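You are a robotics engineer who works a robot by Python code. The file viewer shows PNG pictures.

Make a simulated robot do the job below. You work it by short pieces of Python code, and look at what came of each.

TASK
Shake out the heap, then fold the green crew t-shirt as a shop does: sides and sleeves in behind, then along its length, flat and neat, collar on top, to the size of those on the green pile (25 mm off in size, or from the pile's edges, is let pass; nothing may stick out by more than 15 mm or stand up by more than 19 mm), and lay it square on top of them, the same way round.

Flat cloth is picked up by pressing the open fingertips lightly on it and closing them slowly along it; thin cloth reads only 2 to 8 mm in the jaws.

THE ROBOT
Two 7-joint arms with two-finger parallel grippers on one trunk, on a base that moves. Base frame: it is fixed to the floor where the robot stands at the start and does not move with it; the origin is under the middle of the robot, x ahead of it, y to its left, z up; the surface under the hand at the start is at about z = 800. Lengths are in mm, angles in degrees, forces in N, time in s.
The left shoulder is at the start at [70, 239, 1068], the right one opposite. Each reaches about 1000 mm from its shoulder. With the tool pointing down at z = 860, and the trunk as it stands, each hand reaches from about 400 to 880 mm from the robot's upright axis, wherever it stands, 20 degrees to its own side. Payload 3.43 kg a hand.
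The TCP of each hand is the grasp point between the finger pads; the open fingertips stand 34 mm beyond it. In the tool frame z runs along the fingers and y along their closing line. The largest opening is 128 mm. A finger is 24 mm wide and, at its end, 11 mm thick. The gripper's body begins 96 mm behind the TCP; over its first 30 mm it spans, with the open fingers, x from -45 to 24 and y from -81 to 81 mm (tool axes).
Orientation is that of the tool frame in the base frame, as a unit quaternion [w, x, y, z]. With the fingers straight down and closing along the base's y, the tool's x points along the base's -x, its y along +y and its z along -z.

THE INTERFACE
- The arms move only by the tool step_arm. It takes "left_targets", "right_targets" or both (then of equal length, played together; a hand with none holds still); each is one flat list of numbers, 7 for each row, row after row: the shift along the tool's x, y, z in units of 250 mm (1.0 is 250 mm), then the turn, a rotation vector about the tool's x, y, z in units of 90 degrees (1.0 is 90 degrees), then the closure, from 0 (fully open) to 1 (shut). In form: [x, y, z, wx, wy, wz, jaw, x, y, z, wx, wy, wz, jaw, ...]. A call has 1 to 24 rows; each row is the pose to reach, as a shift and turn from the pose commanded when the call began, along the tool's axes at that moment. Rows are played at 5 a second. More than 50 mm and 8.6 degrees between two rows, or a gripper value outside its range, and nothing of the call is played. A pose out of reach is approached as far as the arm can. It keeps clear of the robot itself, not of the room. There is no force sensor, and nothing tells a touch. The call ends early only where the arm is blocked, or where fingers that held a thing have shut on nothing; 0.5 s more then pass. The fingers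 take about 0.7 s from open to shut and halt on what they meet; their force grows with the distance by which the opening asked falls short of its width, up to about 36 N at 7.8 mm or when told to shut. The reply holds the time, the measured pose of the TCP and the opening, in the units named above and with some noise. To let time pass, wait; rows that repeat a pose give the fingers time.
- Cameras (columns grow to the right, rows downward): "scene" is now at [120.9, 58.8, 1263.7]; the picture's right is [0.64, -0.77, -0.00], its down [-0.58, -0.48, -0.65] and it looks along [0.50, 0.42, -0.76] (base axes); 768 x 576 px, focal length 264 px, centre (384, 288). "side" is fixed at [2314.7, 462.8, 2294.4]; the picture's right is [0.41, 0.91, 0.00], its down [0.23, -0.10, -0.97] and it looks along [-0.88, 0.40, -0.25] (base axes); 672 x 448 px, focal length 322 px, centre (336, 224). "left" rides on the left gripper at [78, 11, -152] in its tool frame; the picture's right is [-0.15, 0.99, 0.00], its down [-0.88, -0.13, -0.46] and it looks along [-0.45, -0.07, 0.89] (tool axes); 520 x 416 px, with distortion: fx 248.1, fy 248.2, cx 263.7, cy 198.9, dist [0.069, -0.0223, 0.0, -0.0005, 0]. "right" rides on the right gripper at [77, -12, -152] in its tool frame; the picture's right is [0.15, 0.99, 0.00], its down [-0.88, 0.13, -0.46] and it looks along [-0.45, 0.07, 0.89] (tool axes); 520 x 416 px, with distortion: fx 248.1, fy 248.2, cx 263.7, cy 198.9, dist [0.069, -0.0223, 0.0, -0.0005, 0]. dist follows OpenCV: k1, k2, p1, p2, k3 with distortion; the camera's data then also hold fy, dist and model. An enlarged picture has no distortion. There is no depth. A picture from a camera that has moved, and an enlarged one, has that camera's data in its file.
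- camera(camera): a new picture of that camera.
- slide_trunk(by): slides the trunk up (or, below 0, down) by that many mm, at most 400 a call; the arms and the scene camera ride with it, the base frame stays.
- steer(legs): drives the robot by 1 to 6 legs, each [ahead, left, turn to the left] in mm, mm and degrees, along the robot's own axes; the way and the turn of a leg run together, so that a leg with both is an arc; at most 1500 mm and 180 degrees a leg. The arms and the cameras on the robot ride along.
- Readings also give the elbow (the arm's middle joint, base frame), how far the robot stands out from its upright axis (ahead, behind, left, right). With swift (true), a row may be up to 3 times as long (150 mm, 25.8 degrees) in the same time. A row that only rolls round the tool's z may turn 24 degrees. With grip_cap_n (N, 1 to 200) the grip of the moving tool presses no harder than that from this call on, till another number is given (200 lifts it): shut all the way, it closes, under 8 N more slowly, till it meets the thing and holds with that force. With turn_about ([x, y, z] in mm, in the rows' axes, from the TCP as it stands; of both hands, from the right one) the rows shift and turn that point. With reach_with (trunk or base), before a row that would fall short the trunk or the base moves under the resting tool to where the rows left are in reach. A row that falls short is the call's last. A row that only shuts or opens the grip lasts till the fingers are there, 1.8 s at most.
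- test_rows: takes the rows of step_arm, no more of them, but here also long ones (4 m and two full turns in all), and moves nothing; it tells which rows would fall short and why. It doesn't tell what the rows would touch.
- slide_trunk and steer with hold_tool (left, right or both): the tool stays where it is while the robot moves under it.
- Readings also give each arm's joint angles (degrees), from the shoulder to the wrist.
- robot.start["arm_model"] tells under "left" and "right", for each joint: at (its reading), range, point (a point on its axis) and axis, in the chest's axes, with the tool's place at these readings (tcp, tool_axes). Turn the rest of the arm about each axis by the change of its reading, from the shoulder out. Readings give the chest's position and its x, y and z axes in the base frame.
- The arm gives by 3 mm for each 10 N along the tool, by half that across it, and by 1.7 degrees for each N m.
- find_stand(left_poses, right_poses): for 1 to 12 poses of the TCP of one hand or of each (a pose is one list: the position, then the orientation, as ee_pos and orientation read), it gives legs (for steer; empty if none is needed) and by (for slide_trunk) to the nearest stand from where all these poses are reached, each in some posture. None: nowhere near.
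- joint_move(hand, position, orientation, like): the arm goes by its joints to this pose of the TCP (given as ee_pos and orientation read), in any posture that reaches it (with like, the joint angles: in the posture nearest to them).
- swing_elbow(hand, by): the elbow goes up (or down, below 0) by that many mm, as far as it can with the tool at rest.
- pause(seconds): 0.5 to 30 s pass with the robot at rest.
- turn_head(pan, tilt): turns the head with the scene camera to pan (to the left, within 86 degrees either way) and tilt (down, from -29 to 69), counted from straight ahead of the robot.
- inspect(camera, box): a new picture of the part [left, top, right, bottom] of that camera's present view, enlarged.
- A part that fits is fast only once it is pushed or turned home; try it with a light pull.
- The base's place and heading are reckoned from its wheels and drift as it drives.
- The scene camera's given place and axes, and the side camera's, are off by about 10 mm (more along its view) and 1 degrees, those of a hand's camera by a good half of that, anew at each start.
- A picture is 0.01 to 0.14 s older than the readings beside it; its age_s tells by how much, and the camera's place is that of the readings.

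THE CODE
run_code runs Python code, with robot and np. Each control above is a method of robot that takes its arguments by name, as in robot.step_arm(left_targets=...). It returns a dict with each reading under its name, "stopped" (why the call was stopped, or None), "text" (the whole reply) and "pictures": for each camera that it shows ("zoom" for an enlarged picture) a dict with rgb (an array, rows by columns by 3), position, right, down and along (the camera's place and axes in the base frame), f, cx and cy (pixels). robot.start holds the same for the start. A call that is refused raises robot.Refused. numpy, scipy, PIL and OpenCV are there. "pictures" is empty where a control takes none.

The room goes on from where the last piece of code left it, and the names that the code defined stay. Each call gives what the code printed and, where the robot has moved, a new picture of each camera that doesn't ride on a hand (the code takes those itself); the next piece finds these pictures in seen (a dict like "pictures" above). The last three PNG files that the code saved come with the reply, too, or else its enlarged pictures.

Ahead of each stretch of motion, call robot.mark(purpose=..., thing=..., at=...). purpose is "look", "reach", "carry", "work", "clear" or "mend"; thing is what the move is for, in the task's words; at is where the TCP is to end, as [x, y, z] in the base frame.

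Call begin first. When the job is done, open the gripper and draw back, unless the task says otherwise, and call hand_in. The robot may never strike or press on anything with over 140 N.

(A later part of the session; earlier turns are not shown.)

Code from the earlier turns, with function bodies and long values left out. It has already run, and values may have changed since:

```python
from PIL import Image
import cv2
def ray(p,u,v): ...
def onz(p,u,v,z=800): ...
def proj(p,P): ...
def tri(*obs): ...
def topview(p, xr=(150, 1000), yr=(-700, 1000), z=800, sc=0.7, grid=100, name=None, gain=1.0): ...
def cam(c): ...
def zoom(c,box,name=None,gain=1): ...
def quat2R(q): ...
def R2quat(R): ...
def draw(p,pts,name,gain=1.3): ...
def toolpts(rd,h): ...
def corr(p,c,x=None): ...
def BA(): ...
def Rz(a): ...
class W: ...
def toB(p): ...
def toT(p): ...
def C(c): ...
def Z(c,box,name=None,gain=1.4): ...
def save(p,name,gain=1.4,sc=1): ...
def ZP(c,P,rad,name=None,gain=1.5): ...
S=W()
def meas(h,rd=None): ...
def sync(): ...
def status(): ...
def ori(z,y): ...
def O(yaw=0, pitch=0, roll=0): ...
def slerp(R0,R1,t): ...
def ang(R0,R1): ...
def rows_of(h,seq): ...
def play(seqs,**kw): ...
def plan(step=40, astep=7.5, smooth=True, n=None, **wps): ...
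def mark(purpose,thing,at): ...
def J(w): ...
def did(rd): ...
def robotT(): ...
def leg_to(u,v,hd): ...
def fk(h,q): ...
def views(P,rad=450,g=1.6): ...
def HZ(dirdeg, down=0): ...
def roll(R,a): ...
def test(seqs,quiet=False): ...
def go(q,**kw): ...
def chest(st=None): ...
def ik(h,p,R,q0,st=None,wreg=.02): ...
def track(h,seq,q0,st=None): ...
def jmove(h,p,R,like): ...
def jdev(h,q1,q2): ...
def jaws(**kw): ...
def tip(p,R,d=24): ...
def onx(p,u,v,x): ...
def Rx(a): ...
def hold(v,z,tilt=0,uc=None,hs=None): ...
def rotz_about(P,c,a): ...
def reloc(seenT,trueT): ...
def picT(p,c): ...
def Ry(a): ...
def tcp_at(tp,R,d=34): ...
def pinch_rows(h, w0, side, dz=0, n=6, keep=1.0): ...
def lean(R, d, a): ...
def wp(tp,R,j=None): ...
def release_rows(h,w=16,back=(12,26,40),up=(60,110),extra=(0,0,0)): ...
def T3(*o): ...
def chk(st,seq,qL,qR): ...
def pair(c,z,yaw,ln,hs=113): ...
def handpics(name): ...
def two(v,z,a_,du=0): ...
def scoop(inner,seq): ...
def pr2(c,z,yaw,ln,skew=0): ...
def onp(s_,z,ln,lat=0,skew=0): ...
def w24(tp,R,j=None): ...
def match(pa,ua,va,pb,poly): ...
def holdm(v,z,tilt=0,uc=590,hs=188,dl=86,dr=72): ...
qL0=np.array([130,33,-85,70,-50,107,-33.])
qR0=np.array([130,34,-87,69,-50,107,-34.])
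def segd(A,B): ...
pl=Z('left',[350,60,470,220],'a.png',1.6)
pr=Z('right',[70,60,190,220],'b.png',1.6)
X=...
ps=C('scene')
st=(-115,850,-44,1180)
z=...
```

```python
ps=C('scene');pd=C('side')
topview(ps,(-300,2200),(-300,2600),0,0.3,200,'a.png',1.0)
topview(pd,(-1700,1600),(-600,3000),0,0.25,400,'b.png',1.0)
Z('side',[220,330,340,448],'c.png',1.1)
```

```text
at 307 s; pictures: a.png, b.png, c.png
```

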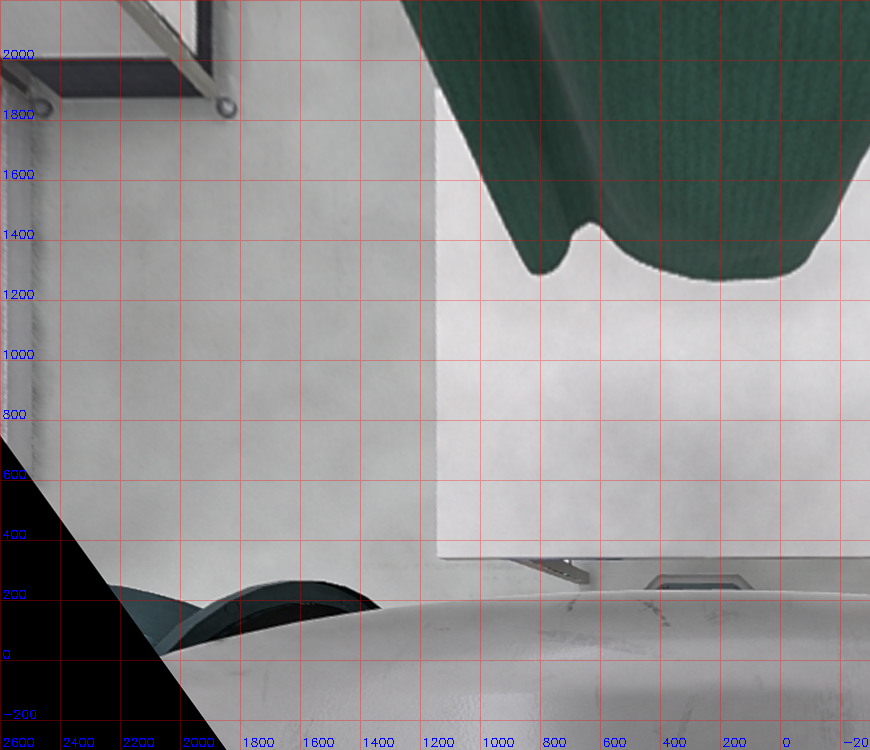

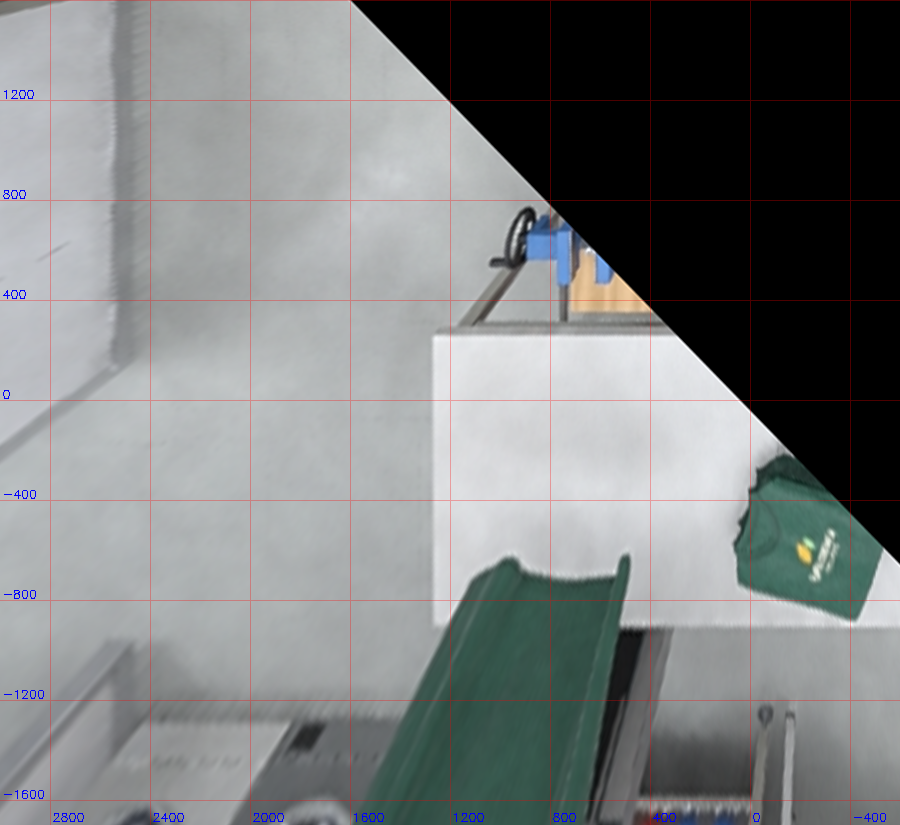

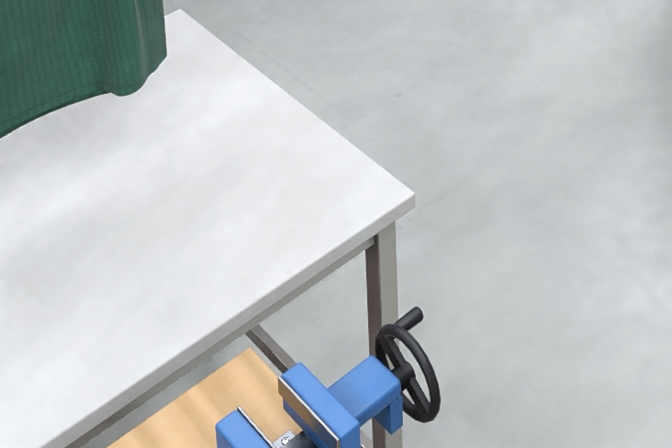

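```python
def pairpose(c,phi,z,tilt=0,hs=188,dl=82,dr=72,tw=0):
    d=np.array([np.cos(np.radians(phi)),np.sin(np.radians(phi)),0]);c=np.array([c[0],c[1],z],float)
    RL=lean(HZ(phi+180+tw,dl),phi+90,tilt);RR=lean(HZ(phi-tw,dr),phi+90,tilt)
    return w24(c+d*hs,RL),w24(c-d*hs,RR)
st=(-120,1000,-45,1367)
qL,qR=qL0.copy(),qR0.copy()
SEQ=[((294,588),45,1570,0,184,68,68),((380,740),38,1540,0,185,70,68),((450,850),28,1470,0,186,72,68),((530,890),12,1280,6,187,78,70),((568,890),0,1100,15,189,82,72)]
for s_ in SEQ:
    l,r=pairpose(*s_)
    qL,e,m=ik('left',l[0],l[1],qL,st);qR,e2,m2=ik('right',r[0],r[1],qR,st)
    a,_,PL=fk('left',qL);b,_,PR=fk('right',qR)
    print(tip(*l[:2]).round(),tip(*r[:2]).round(),qL.round(),round(e),round(m),'|',qR.round(),round(e2),round(m2),'gap',round(segd(list(PL)+[a],list(PR)+[b])))
def legs_to(*sts):
    x,y,a=robotT();out=[]
    for u,v,hd in sts:
        th=hd-a;d=Rz(-a-th/2)@np.array([u-x,v-y,0]);k=np.sinc(np.radians(th)/2/np.pi)
        out.append([float(d[0]/k),float(d[1]/k),float(th)]);x,y,a=u,v,hd
    return out
print(legs_to((-120,1000,-45)))
```

```text
[ 424.  718. 1570.] [ 164.  458. 1570.] [ 139.   31. -108.   65.  -37.  102.  -49.] 0 13 | [ 139.   30. -108.   65.  -37.  101.  -49.] 0 14 gap 327
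[ 526.  854. 1540.] [ 234.  626. 1540.] [ 145.   42. -123.   64.  -37.  109.  -72.] 0 6 | [139.  23. -99.  84. -39.  85. -19.] 0 30 gap 327
[ 614.  937. 1470.] [ 286.  763. 1470.] [ 142.   48. -130.   59.  -45.  112.  -97.] 0 3 | [136.  13. -94.  96. -48.  71.  10.] 0 34 gap 327
[ 713.  929. 1280.] [ 347.  851. 1280.] [ 118.   46. -124.   48.  -60.  105. -124.] 0 10 | [123.  -2. -99. 103. -69.  55.  46.] 0 21 gap 299
[ 757.  890. 1100.] [ 379.  890. 1100.] [  94.   33. -115.   28.  -75.   98. -142.] 0 17 | [  96.   -8. -100.  100.  -97.   57.   69.] 0 15 gap 232
[[-384.68387300468623, 661.6200497756632, -45.44155907576395]]
at 307 s; pictures: none, as the robot has not moved
```

```python
mark('carry',"green crew t-shirt",(430,724,1592))
did(robot.steer(legs=legs_to((-120,1000,-45))));status()
ps=C('scene');save(ps,'a.png',1.0,1.3)
pl=C('left');save(pl,'b.png',1.0,1.3);pr=C('right');save(pr,'c.png',1.0,1.3)
print(proj(ps,np.array([[222,688,800],[977,690,800],[978,-895,800],[222,-895,800],[255,645,0]]))*1.3)
```

```text
left [ 429.3  727.8 1591.9] z [-0.24, -0.29, -0.93] y [-0.77, 0.64, -0.0] w 2.7 q [130, 33, -85, 69, -50, 107, -33] elb [ 454.7 1070.7 1610. ]
right [ 156.6  455.3 1591.8] z [0.29, 0.24, -0.93] y [0.65, -0.76, 0.0] w 2.7 q [130, 34, -87, 69, -50, 107, -34] elb [-185.3  437.  1609. ]
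t 312.3 robot [-114.7 1007.1] -45.0 chest z 1366.8 stopped None
[[488.  413.9]
 [319.4 258.4]
 [611.9 101. ]
 [765.  162. ]
 [492.5 476.8]]
at 314 s; pictures: scene, side, a.png, b.png, c.png
```

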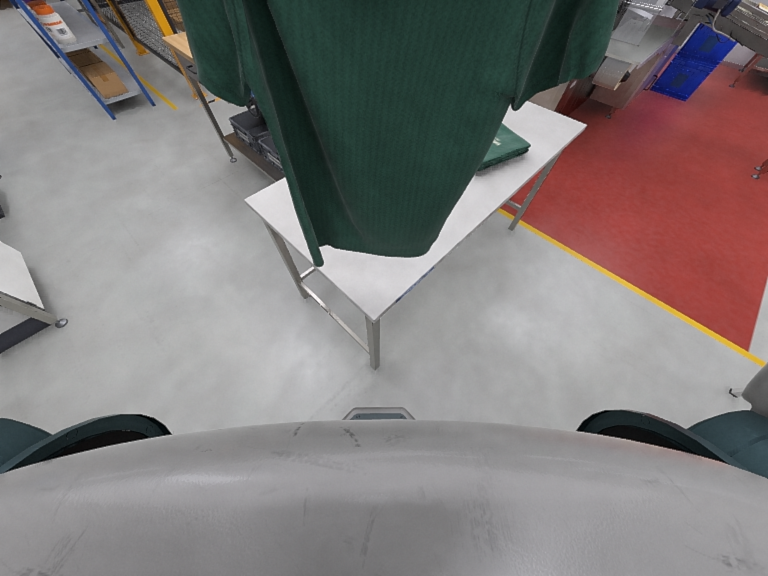

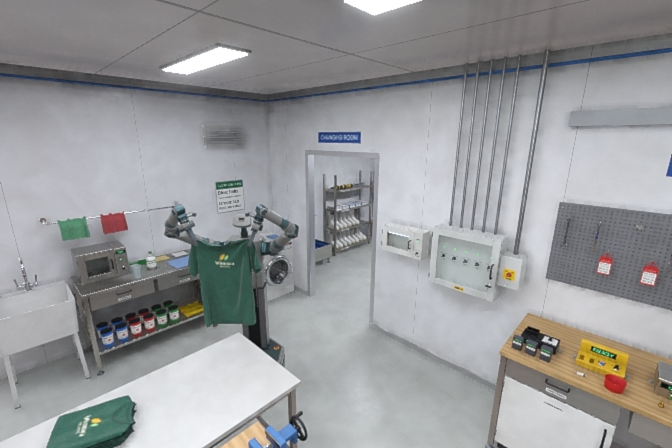

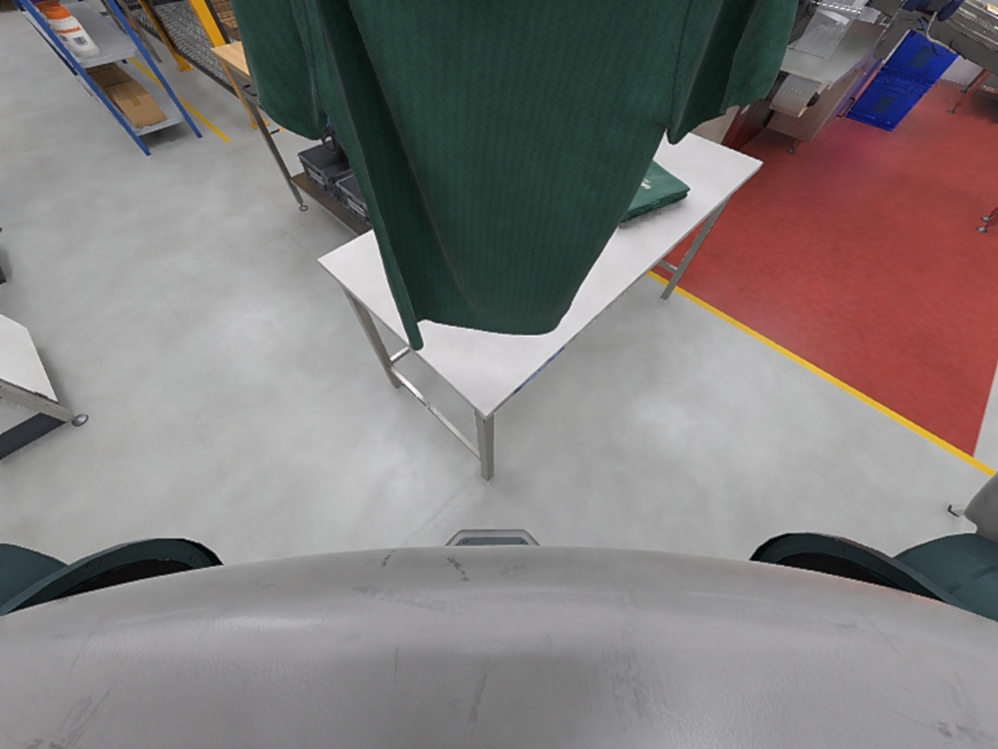

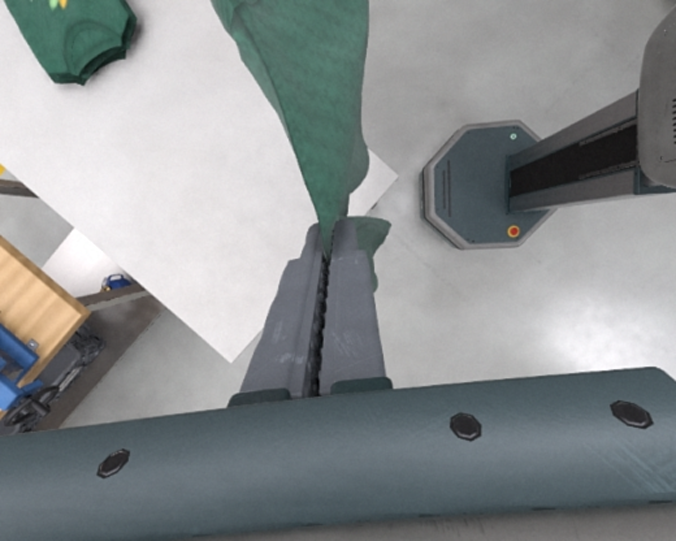

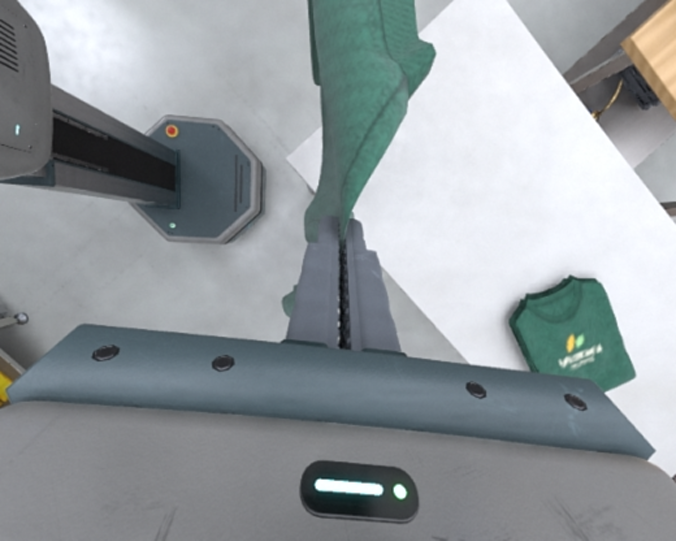

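```python
def corner(cam_,uv,r=14):
    z=Z(cam_,[uv[0]-r*4/3,uv[1]-r,uv[0]+r*4/3,uv[1]+r]);return z
zz=[corner('scene',uv) for uv in [(373,320),(245,200),(586,125),(375,366)]]
im=np.vstack([np.hstack([cv2.resize(z['rgb'],(384,288)) for z in zz[:2]]),np.hstack([cv2.resize(z['rgb'],(384,288)) for z in zz[2:]])])
Image.fromarray(im).save('a.png')
```

```text
at 316 s; pictures: a.png
```

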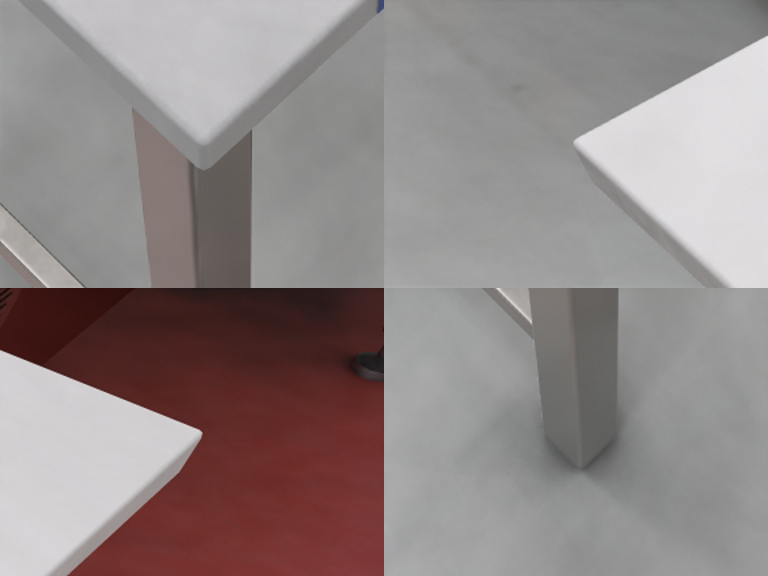

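```python
A=[onz(zz[0],204*2,148*2,800),onz(zz[1],(573-384)*2,142*2,800),onz(zz[2],204*2,(433-288)*2,800)]
leg=[onz(zz[3],(u-384)*2,(v-288)*2,0) for u,v in [(582,470),(545,438),(617,436)]]
print(np.round(A),np.round(leg))
reloc(A,[(222,688),(977,690),(222,-895)]);status()
def path(seq,step=40,astep=7,**kw):
    P=[pairpose(*s_) for s_ in seq]
    return plan(step,astep,left=[p[0] for p in P],right=[p[1] for p in P],**kw)
SEQ=[((385,745),38,1535,0,185,70,68),((455,855),28,1460,0,186,72,68),((530,895),12,1270,6,187,78,70),((568,895),0,1100,15,189,82,72)]
q1=path(SEQ);test(q1)
print([round(np.linalg.norm(tip(*a[:2])-tip(*b[:2]))) for a,b in zip(q1['left'],q1['right'])])
```

```text
[[ 220.  696.  800.]
 [ 977.  698.  800.]
 [ 225. -885.  800.]] [[253. 675.   0.]
 [289. 678.   0.]
 [253. 641.   0.]]
reloc 0.12 [0.2 8.4] res [[1.3, -0.2], [-0.4, 1.9], [-0.9, -1.7]]
left [ 430.2  719.5 1591.9] z [-0.24, -0.29, -0.93] y [-0.76, 0.64, -0.0] w 2.7 q [130, 33, -85, 69, -50, 107, -33] elb [ 456.2 1062.4 1610. ]
right [ 156.9  447.6 1591.8] z [0.29, 0.24, -0.93] y [0.64, -0.76, 0.0] w 2.7 q [130, 34, -87, 69, -50, 107, -34] elb [-185.   429.9 1609. ]
t 312.3 robot [-113.2  999.9] -45.1 chest z 1366.8 stopped None
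19 rows: every row is in reach
[368, 368, 368, 369, 369, 369, 370, 370, 371, 370, 369, 369, 370, 372, 373, 373, 374, 376, 378]
at 316 s; pictures: scene, side
```

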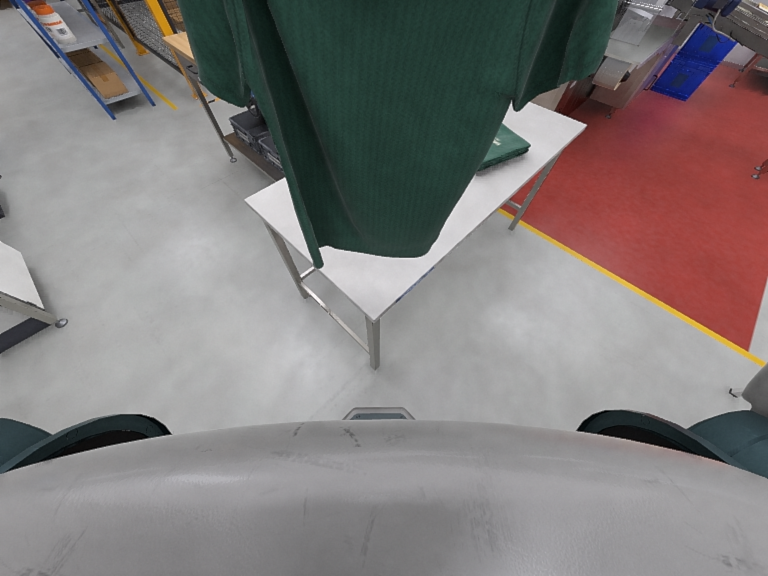

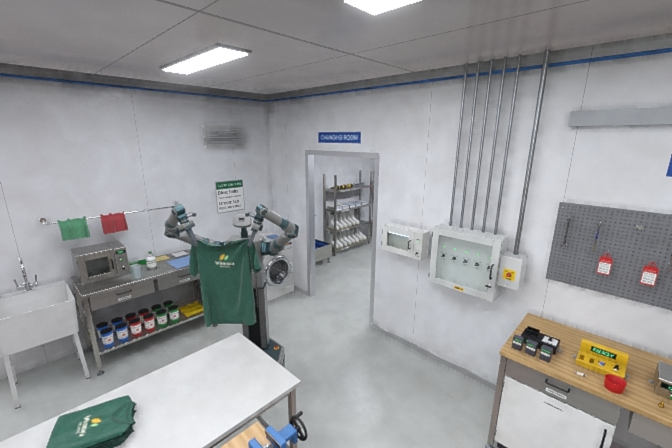

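```python
mark('carry',"green crew t-shirt",(568,890,915))
if go(q1):
    status()
    did(robot.slide_trunk(by=-200));status()
ZP('side',(568,880,700),480,'a.png',1.5)
p=C('left'); save(p,'b.png',1.3,1.3)
p=C('right'); save(p,'c.png',1.3,1.3)
```

```text
left [ 761.7  889.9 1122.1] z [-0.14, 0.25, -0.96] y [0.0, 0.97, 0.26] w 2.7 q [98, 38, -120, 41, -71, 95, -135] elb [ 527.1 1040.1 1403. ]
right [ 373.6  889.7 1121.5] z [0.31, 0.25, -0.92] y [0.0, -0.97, -0.26] w 2.7 q [116, -14, -118, 104, -84, 32, 73] elb [ 125.4  612.6 1535. ]
t 321.5 robot [-113.2  999.9] -45.1 chest z 1367.3 stopped None
left [761.  889.5 922.5] z [-0.14, 0.25, -0.96] y [0.0, 0.97, 0.26] w 2.7 q [98, 38, -120, 40, -72, 95, -135] elb [ 527.1 1040.1 1202. ]
right [373.8 889.8 922.4] z [0.31, 0.25, -0.92] y [0.0, -0.96, -0.26] w 2.7 q [116, -14, -118, 103, -83, 32, 72] elb [ 125.4  612.6 1335. ]
t 324.9 robot [-113.2  999.9] -45.1 chest z 1166.8 stopped None
at 326 s; pictures: scene, side, a.png, b.png, c.png
```

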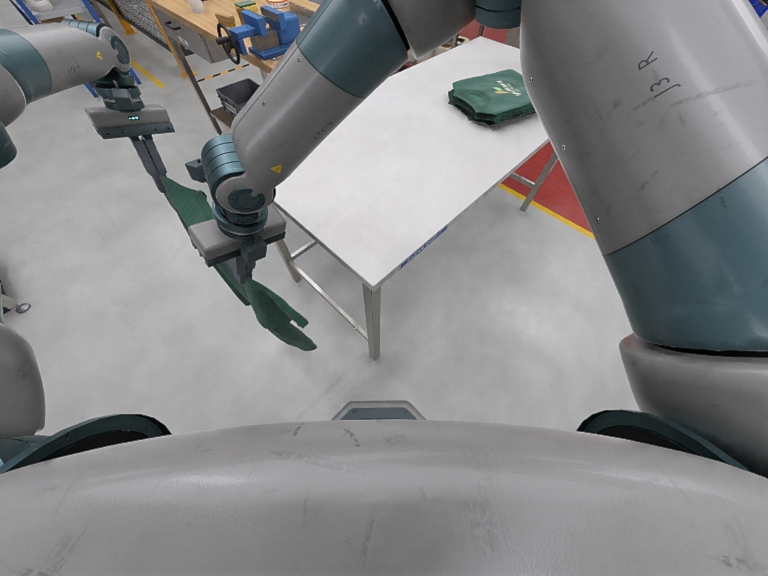

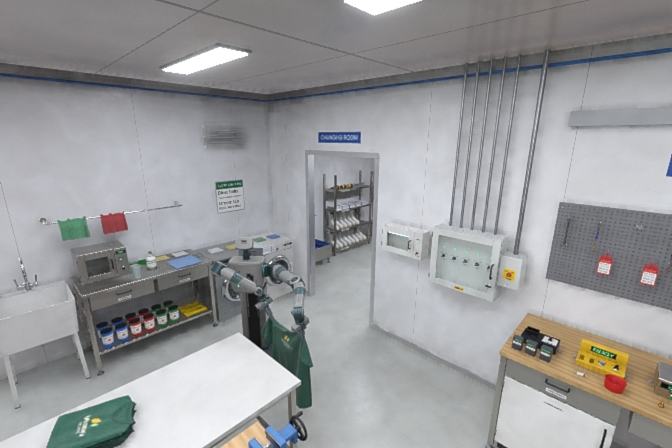

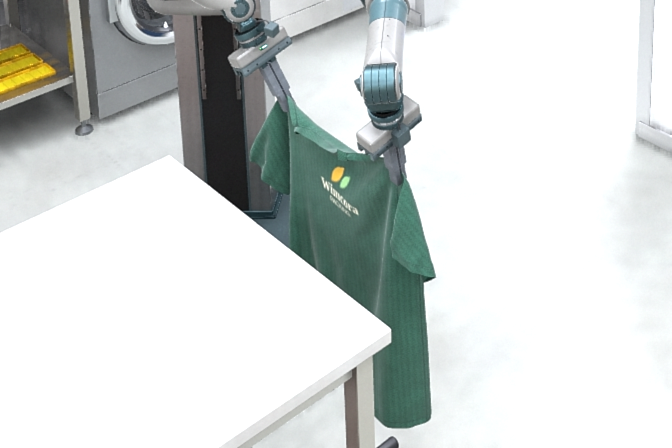

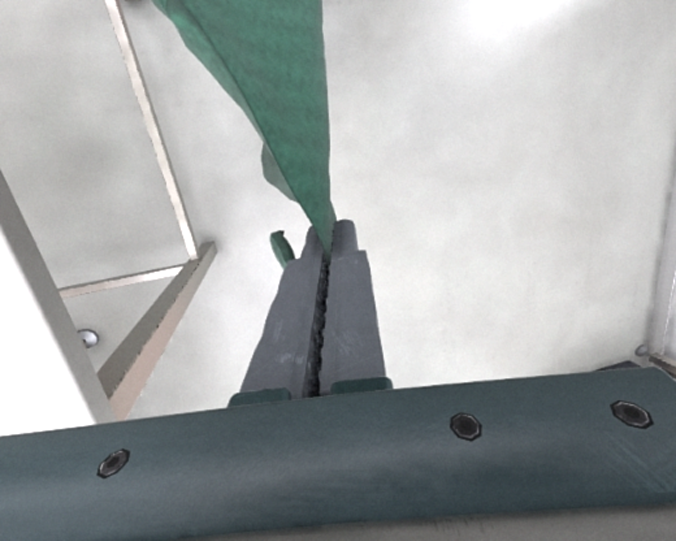

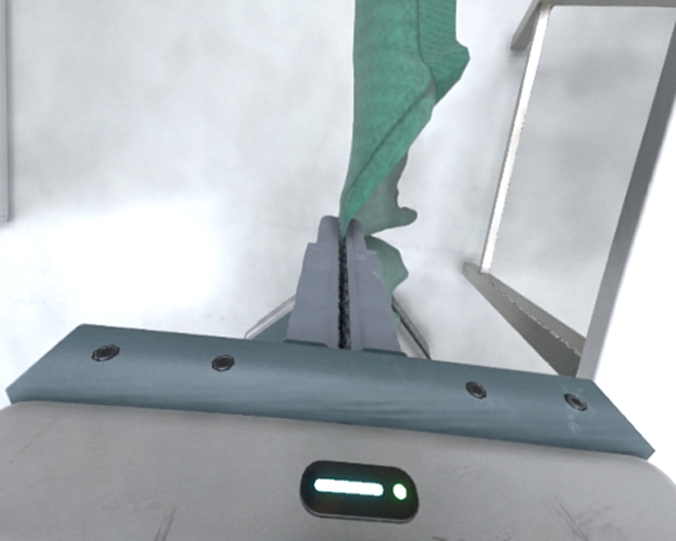

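```python
mark('work',"green crew t-shirt",(761,420,922))
did(robot.steer(legs=legs_to((-113,530,-45))));status()
ZP('side',(568,560,800),330,'a.png',1.3)
ZP('scene',(568,560,800),380,'b.png',1.3)
```

```text
left [755.4 413.7 922.5] z [-0.14, 0.26, -0.96] y [0.0, 0.97, 0.26] w 2.7 q [98, 38, -120, 40, -72, 96, -135] elb [ 522.   564.7 1202. ]
right [368.1 415.7 921.9] z [0.31, 0.25, -0.92] y [-0.0, -0.97, -0.26] w 2.7 q [116, -14, -118, 103, -83, 32, 72] elb [ 118.2  140.2 1334. ]
t 328.9 robot [-116.9  529.4] -45.4 chest z 1166.8 stopped None
at 329 s; pictures: scene, side, a.png, b.png
```

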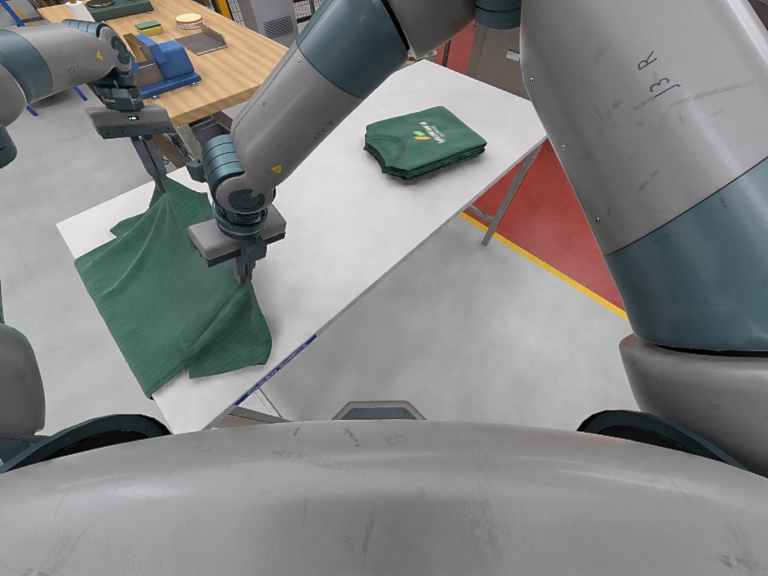

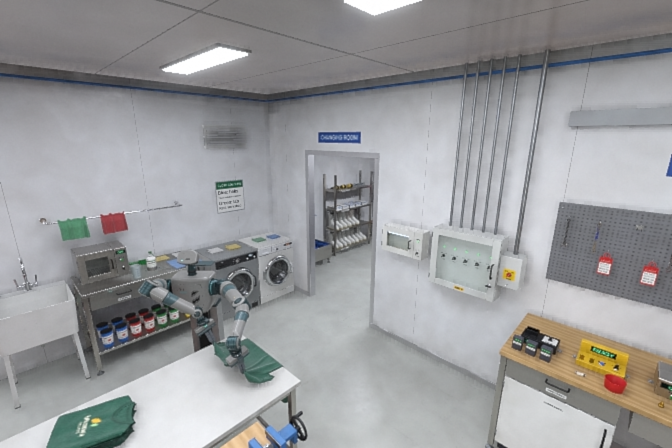

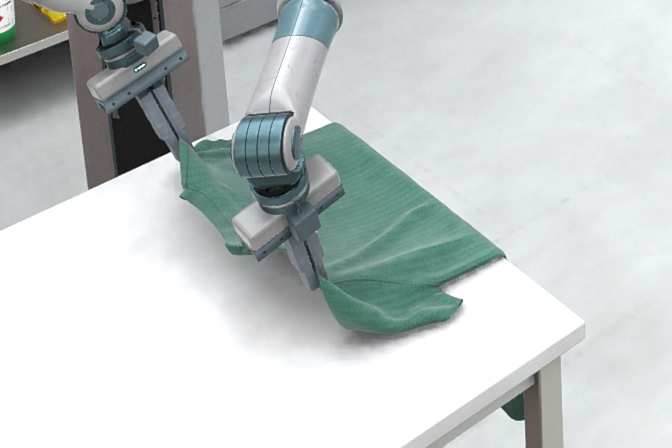

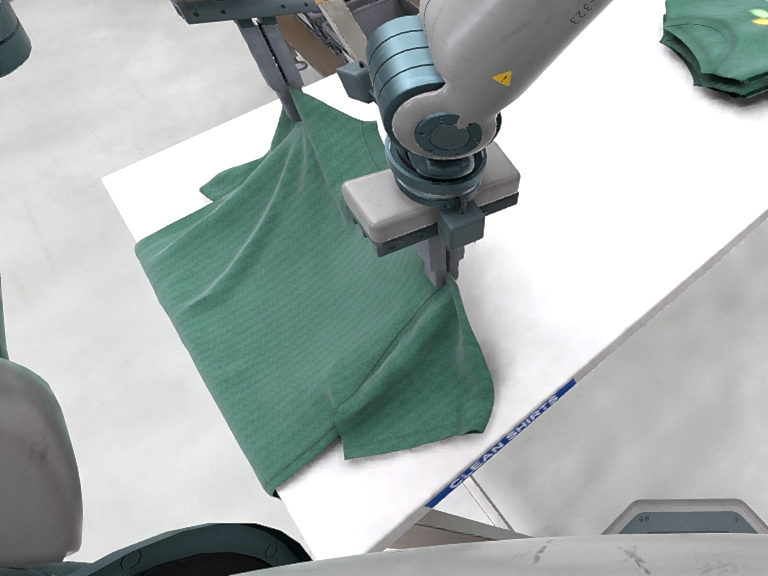

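```python
mark('work',"green crew t-shirt",(757,50,922))
did(robot.steer(legs=legs_to((-114,162,-45.1))));status()
ZP('side',(568,300,800),330,'a.png',1.3)
p=C('left'); save(p,'b.png',1.3,1.3)
p=C('right'); save(p,'c.png',1.3,1.3)
```

```text
left [755.4  48.3 922.4] z [-0.14, 0.25, -0.96] y [0.0, 0.97, 0.26] w 2.7 q [98, 38, -120, 40, -72, 96, -135] elb [ 521.8  199.  1202. ]
right [368.2  48.8 921.9] z [0.31, 0.25, -0.92] y [0.0, -0.97, -0.26] w 2.7 q [116, -14, -118, 103, -83, 32, 72] elb [ 119.5 -227.2 1334. ]
t 332.2 robot [-114.1  163.8] -44.8 chest z 1166.7 stopped None
at 333 s; pictures: scene, side, a.png, b.png, c.png
```

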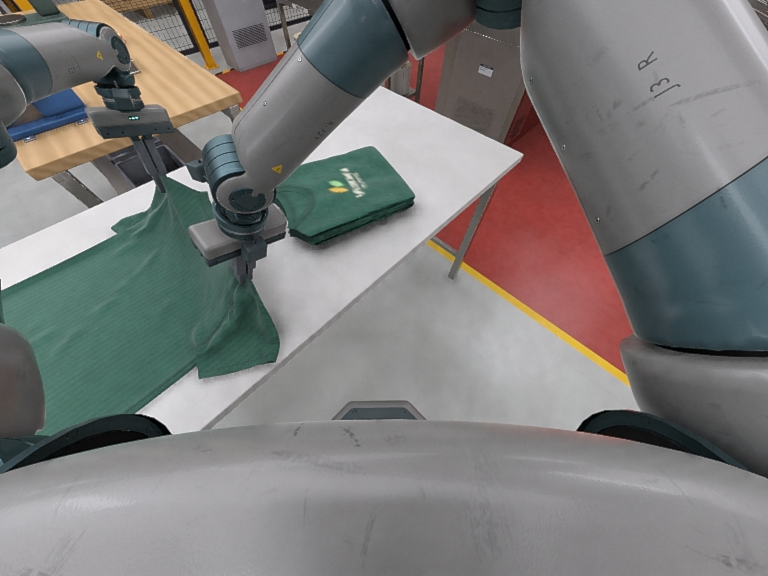

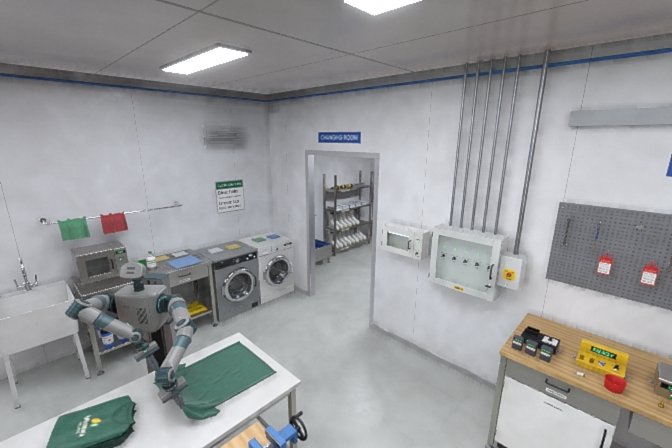

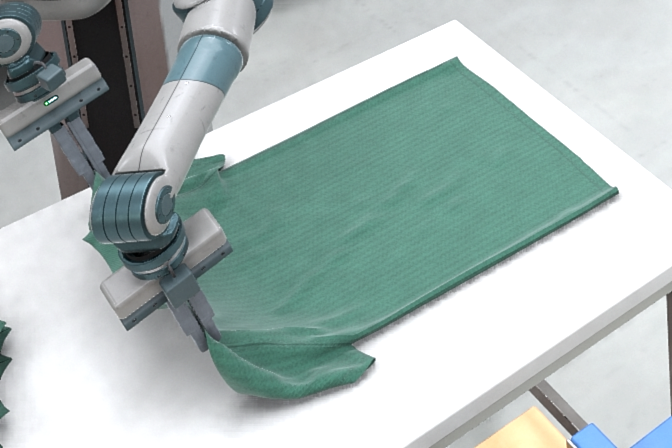

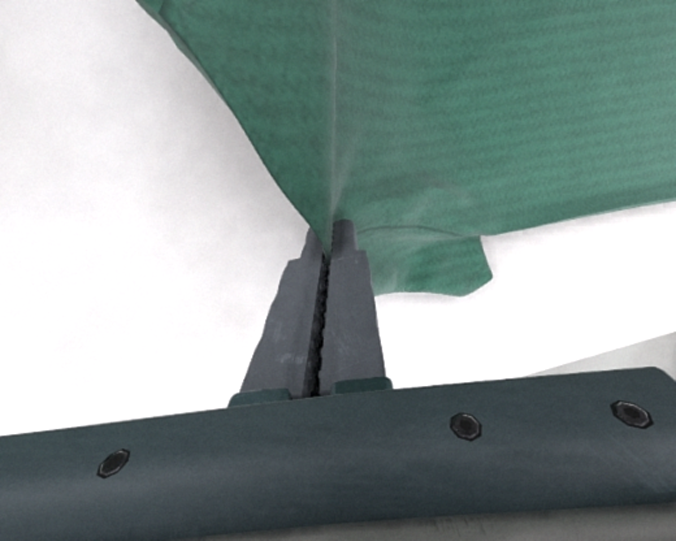

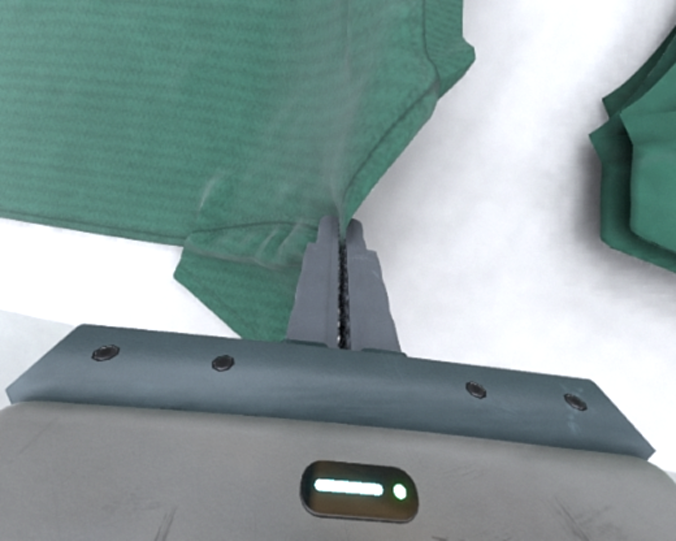

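```python
print(tip(*meas('left')),tip(*meas('right')))
q1=path([((564,38),0,862,20,190,82,72),((564,22),0,822,24,190,82,72)],step=16,astep=4)
mark('work',"green crew t-shirt",q1['left'][-1][0])
if go(q1):
    status()
ZP('side',(568,300,800),330,'a.png',1.3)
p=C('left'); save(p,'b.png',1.3,1.3)
p=C('right'); save(p,'c.png',1.3,1.3)
```

```text
[752.   54.4 899.4] [375.6  54.8 899.9]
6 rows: left hand would fall short: row 4, 5, 6 (row 4: the arm is stretched; short by 5.0 mm and 0.0 degrees; no clear posture reaches the last pose from here; it does with the base 100.0 mm ahead and 0.0 to the left; it does with the tool turned by [11.0, -25.0, -12.0] degrees about the base axes; with reach_with the robot looks for a place from which the rows are in reach)
at 333 s; pictures: scene, side, a.png, b.png, c.png
```

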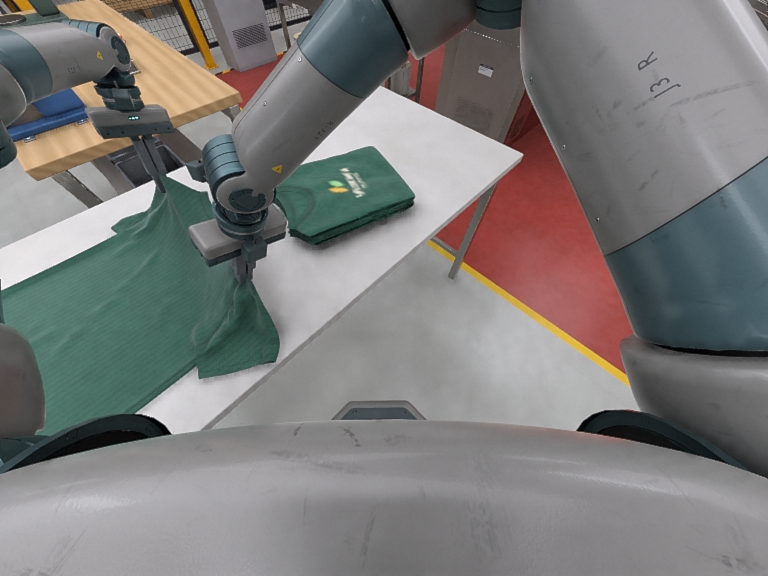

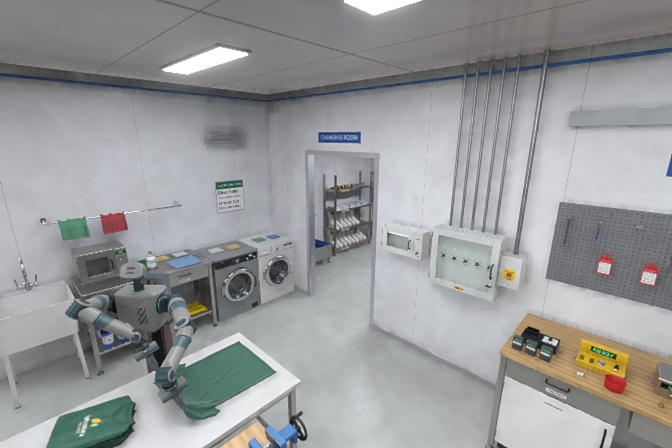

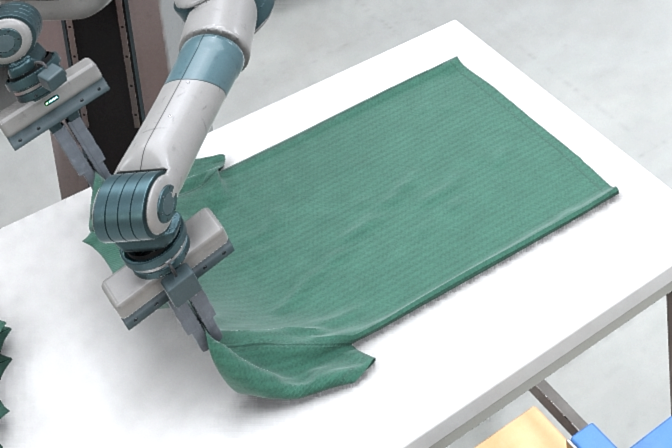

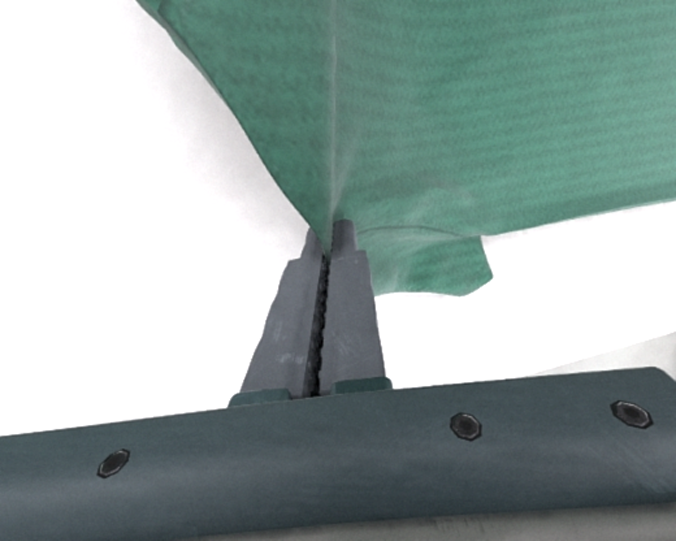

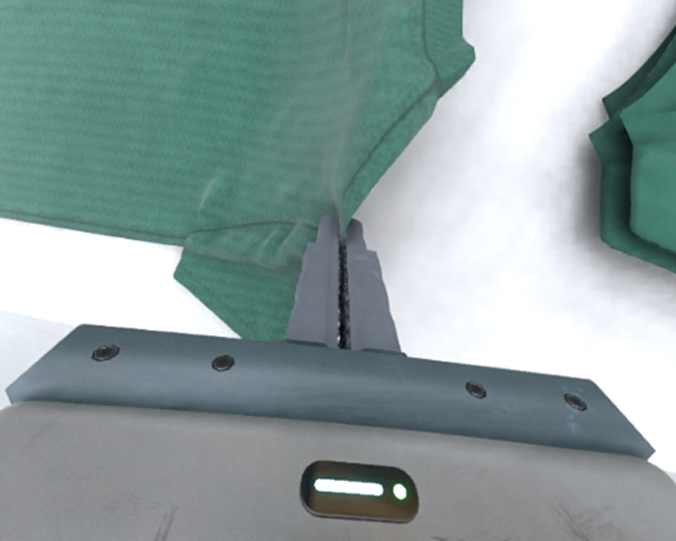

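```python
def pp2(c,z,tl,tr,dl,dr=72,hs=189):
    return pairpose(c,0,z,tl,hs,dl,dr)[0],pairpose(c,0,z,tr,hs,dl,dr)[1]
P=[pp2((564,40),862,16,20,87),pp2((564,24),822,17,24,91)]
q1=plan(16,4,left=[p[0] for p in P],right=[p[1] for p in P])
if go(q1):
    status()
ZP('side',(568,300,800),330,'a.png',1.3)
p=C('left'); save(p,'b.png',1.3,1.3)
p=C('right'); save(p,'c.png',1.3,1.3)
```

```text
left [752.2  18.1 844.9] z [0.01, 0.29, -0.96] y [0.0, 0.96, 0.29] w 2.7 q [94, 36, -121, 47, -79, 84, -126] elb [ 519.5  185.9 1172. ]
right [367.6  15.5 842.9] z [0.31, 0.39, -0.87] y [0.0, -0.91, -0.41] w 2.7 q [104, -9, -124, 101, -89, 23, 68] elb [ 117.3 -283.8 1252. ]
t 335.1 robot [-114.1  163.8] -44.8 chest z 1166.8 stopped None
at 335 s; pictures: scene, side, a.png, b.png, c.png
```

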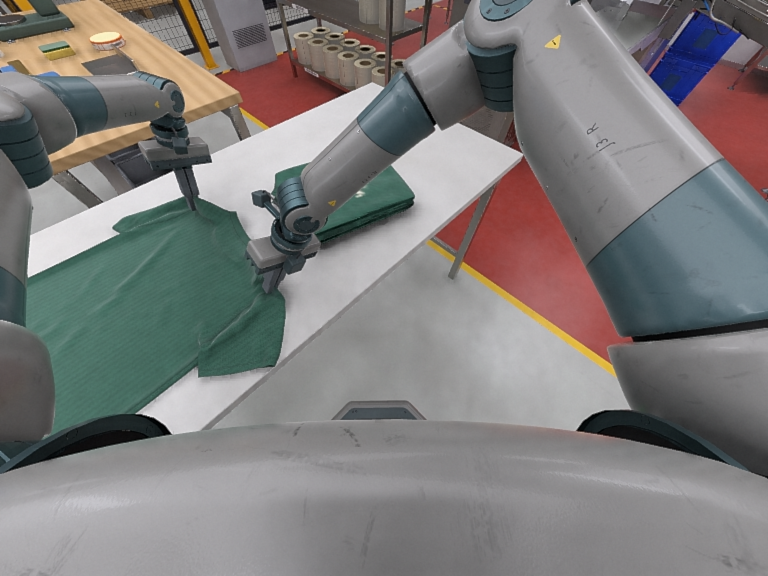

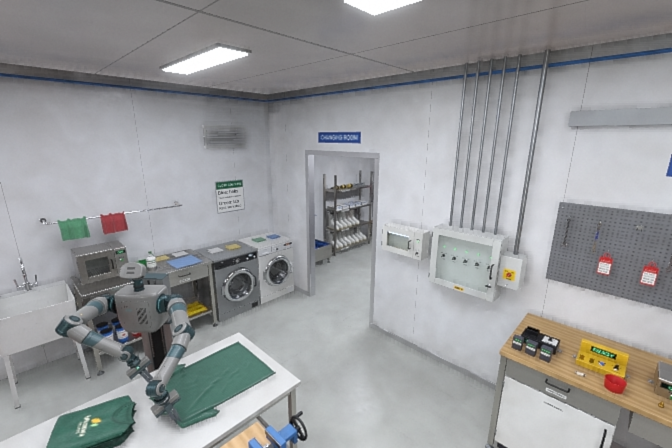

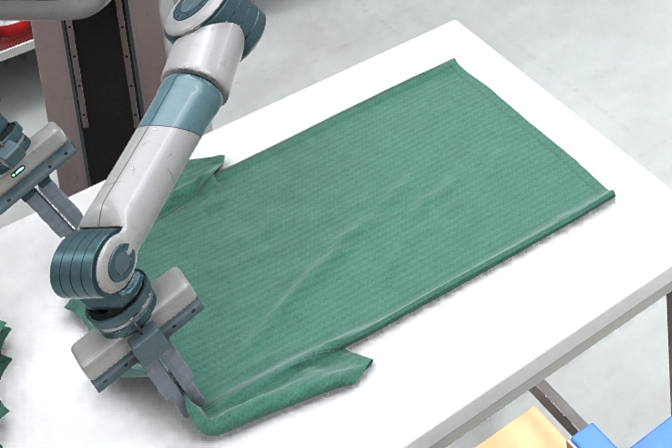

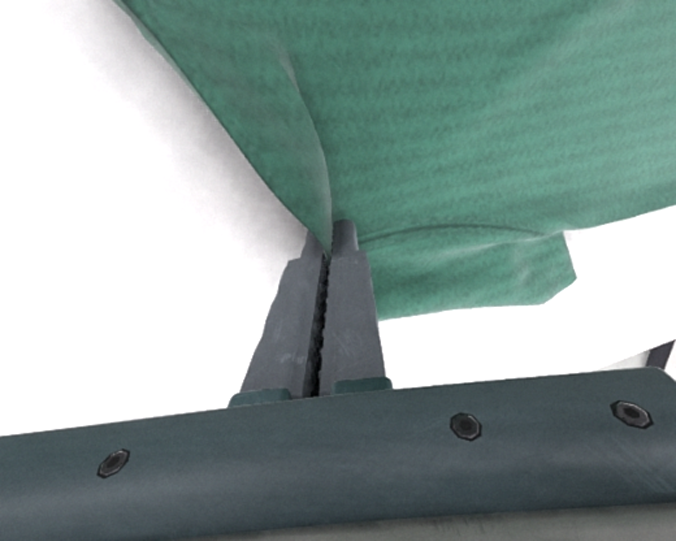

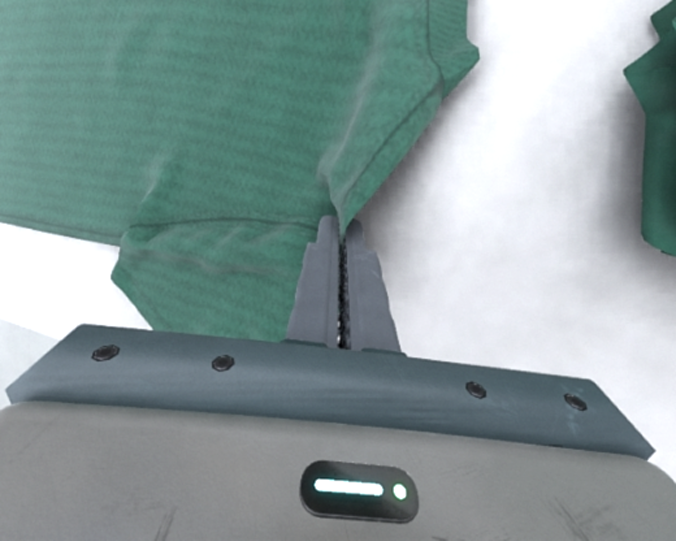

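```python
def rel(h,w=18,fwd=(0,-7,0),back=(12,26,42),up=((0,0,45),(0,0,90))):
    p,R=S.cmd[h];f=np.array(fwd,float);out=[(p+f*.6,R,J(w)),(p+f,R,J(w))]
    for d in back: out.append((p+f-R[:,2]*d,R,J(w)))
    pe=out[-1][0]
    for d in up: out.append((pe+np.array(d),R,J(w)))
    return out
q={'left':rel('left',up=((-20,15,35),(-45,35,65))),'right':rel('right',up=((0,-10,40),(0,-25,80)))}
mark('clear',"green crew t-shirt",q['left'][-1][0])
go(q);status()
ZP('side',(568,300,800),330,'a.png',1.3)
p=C('scene');topview(p,(150,1000),(-250,750),802,0.9,100,'b.png',1.3)
p=C('left'); save(p,'c.png',1.3,1.3)
for n_ in ['YL','YR','RLp','RRp','pLp','pRp','RLe','RRe','Rp','Rq','Rh','Rs']:
    print(n_,np.round(globals()[n_],2).tolist())
```

```text
left [706.5  34.3 950.2] z [0.02, 0.29, -0.96] y [0.0, 0.96, 0.3] w 17.5 q [107, 43, -123, 68, -79, 91, -116] elb [ 521.8  247.8 1248. ]
right [353.8 -32.1 959.7] z [0.31, 0.39, -0.87] y [-0.0, -0.91, -0.41] w 17.5 q [112, 2, -114, 106, -73, 34, 54] elb [  57.  -334.3 1312. ]
t 337.7 robot [-114.1  163.8] -44.8 chest z 1166.5 stopped None
YL [[0.0, -1.0, 0.0], [-1.0, -0.0, -0.0], [0.0, 0.0, -1.0]]
YR [[-0.14, 0.99, -0.0], [0.99, 0.14, 0.0], [0.0, -0.0, -1.0]]
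RLp [[0.0, -1.0, -0.03], [-1.0, -0.0, -0.0], [0.0, 0.03, -1.0]]
RRp [[0.03, 1.0, 0.0], [1.0, -0.03, 0.0], [0.0, 0.0, -1.0]]
pLp [379.81, 571.0, 834.98]
pRp [407.0, 120.0, 840.0]
RLe [[0.0, -0.84, 0.54], [-1.0, -0.0, -0.0], [0.0, -0.54, -0.84]]
RRe [[-0.46, 0.83, 0.32], [0.89, 0.45, 0.12], [-0.05, 0.34, -0.94]]
Rp [[0.57, 0.82, 0.0], [0.82, -0.57, 0.0], [0.0, 0.0, -1.0]]
Rq [[0.09, 1.0, 0.0], [1.0, -0.09, 0.0], [0.0, -0.0, -1.0]]
Rh [[1.0, 0.0, 0.0], [0.0, -1.0, -0.05], [0.0, 0.05, -1.0]]
Rs [[1.0, 0.0, 0.0], [-0.0, -1.0, 0.09], [0.0, -0.09, -1.0]]
at 338 s; pictures: scene, side, a.png, b.png, c.png
```

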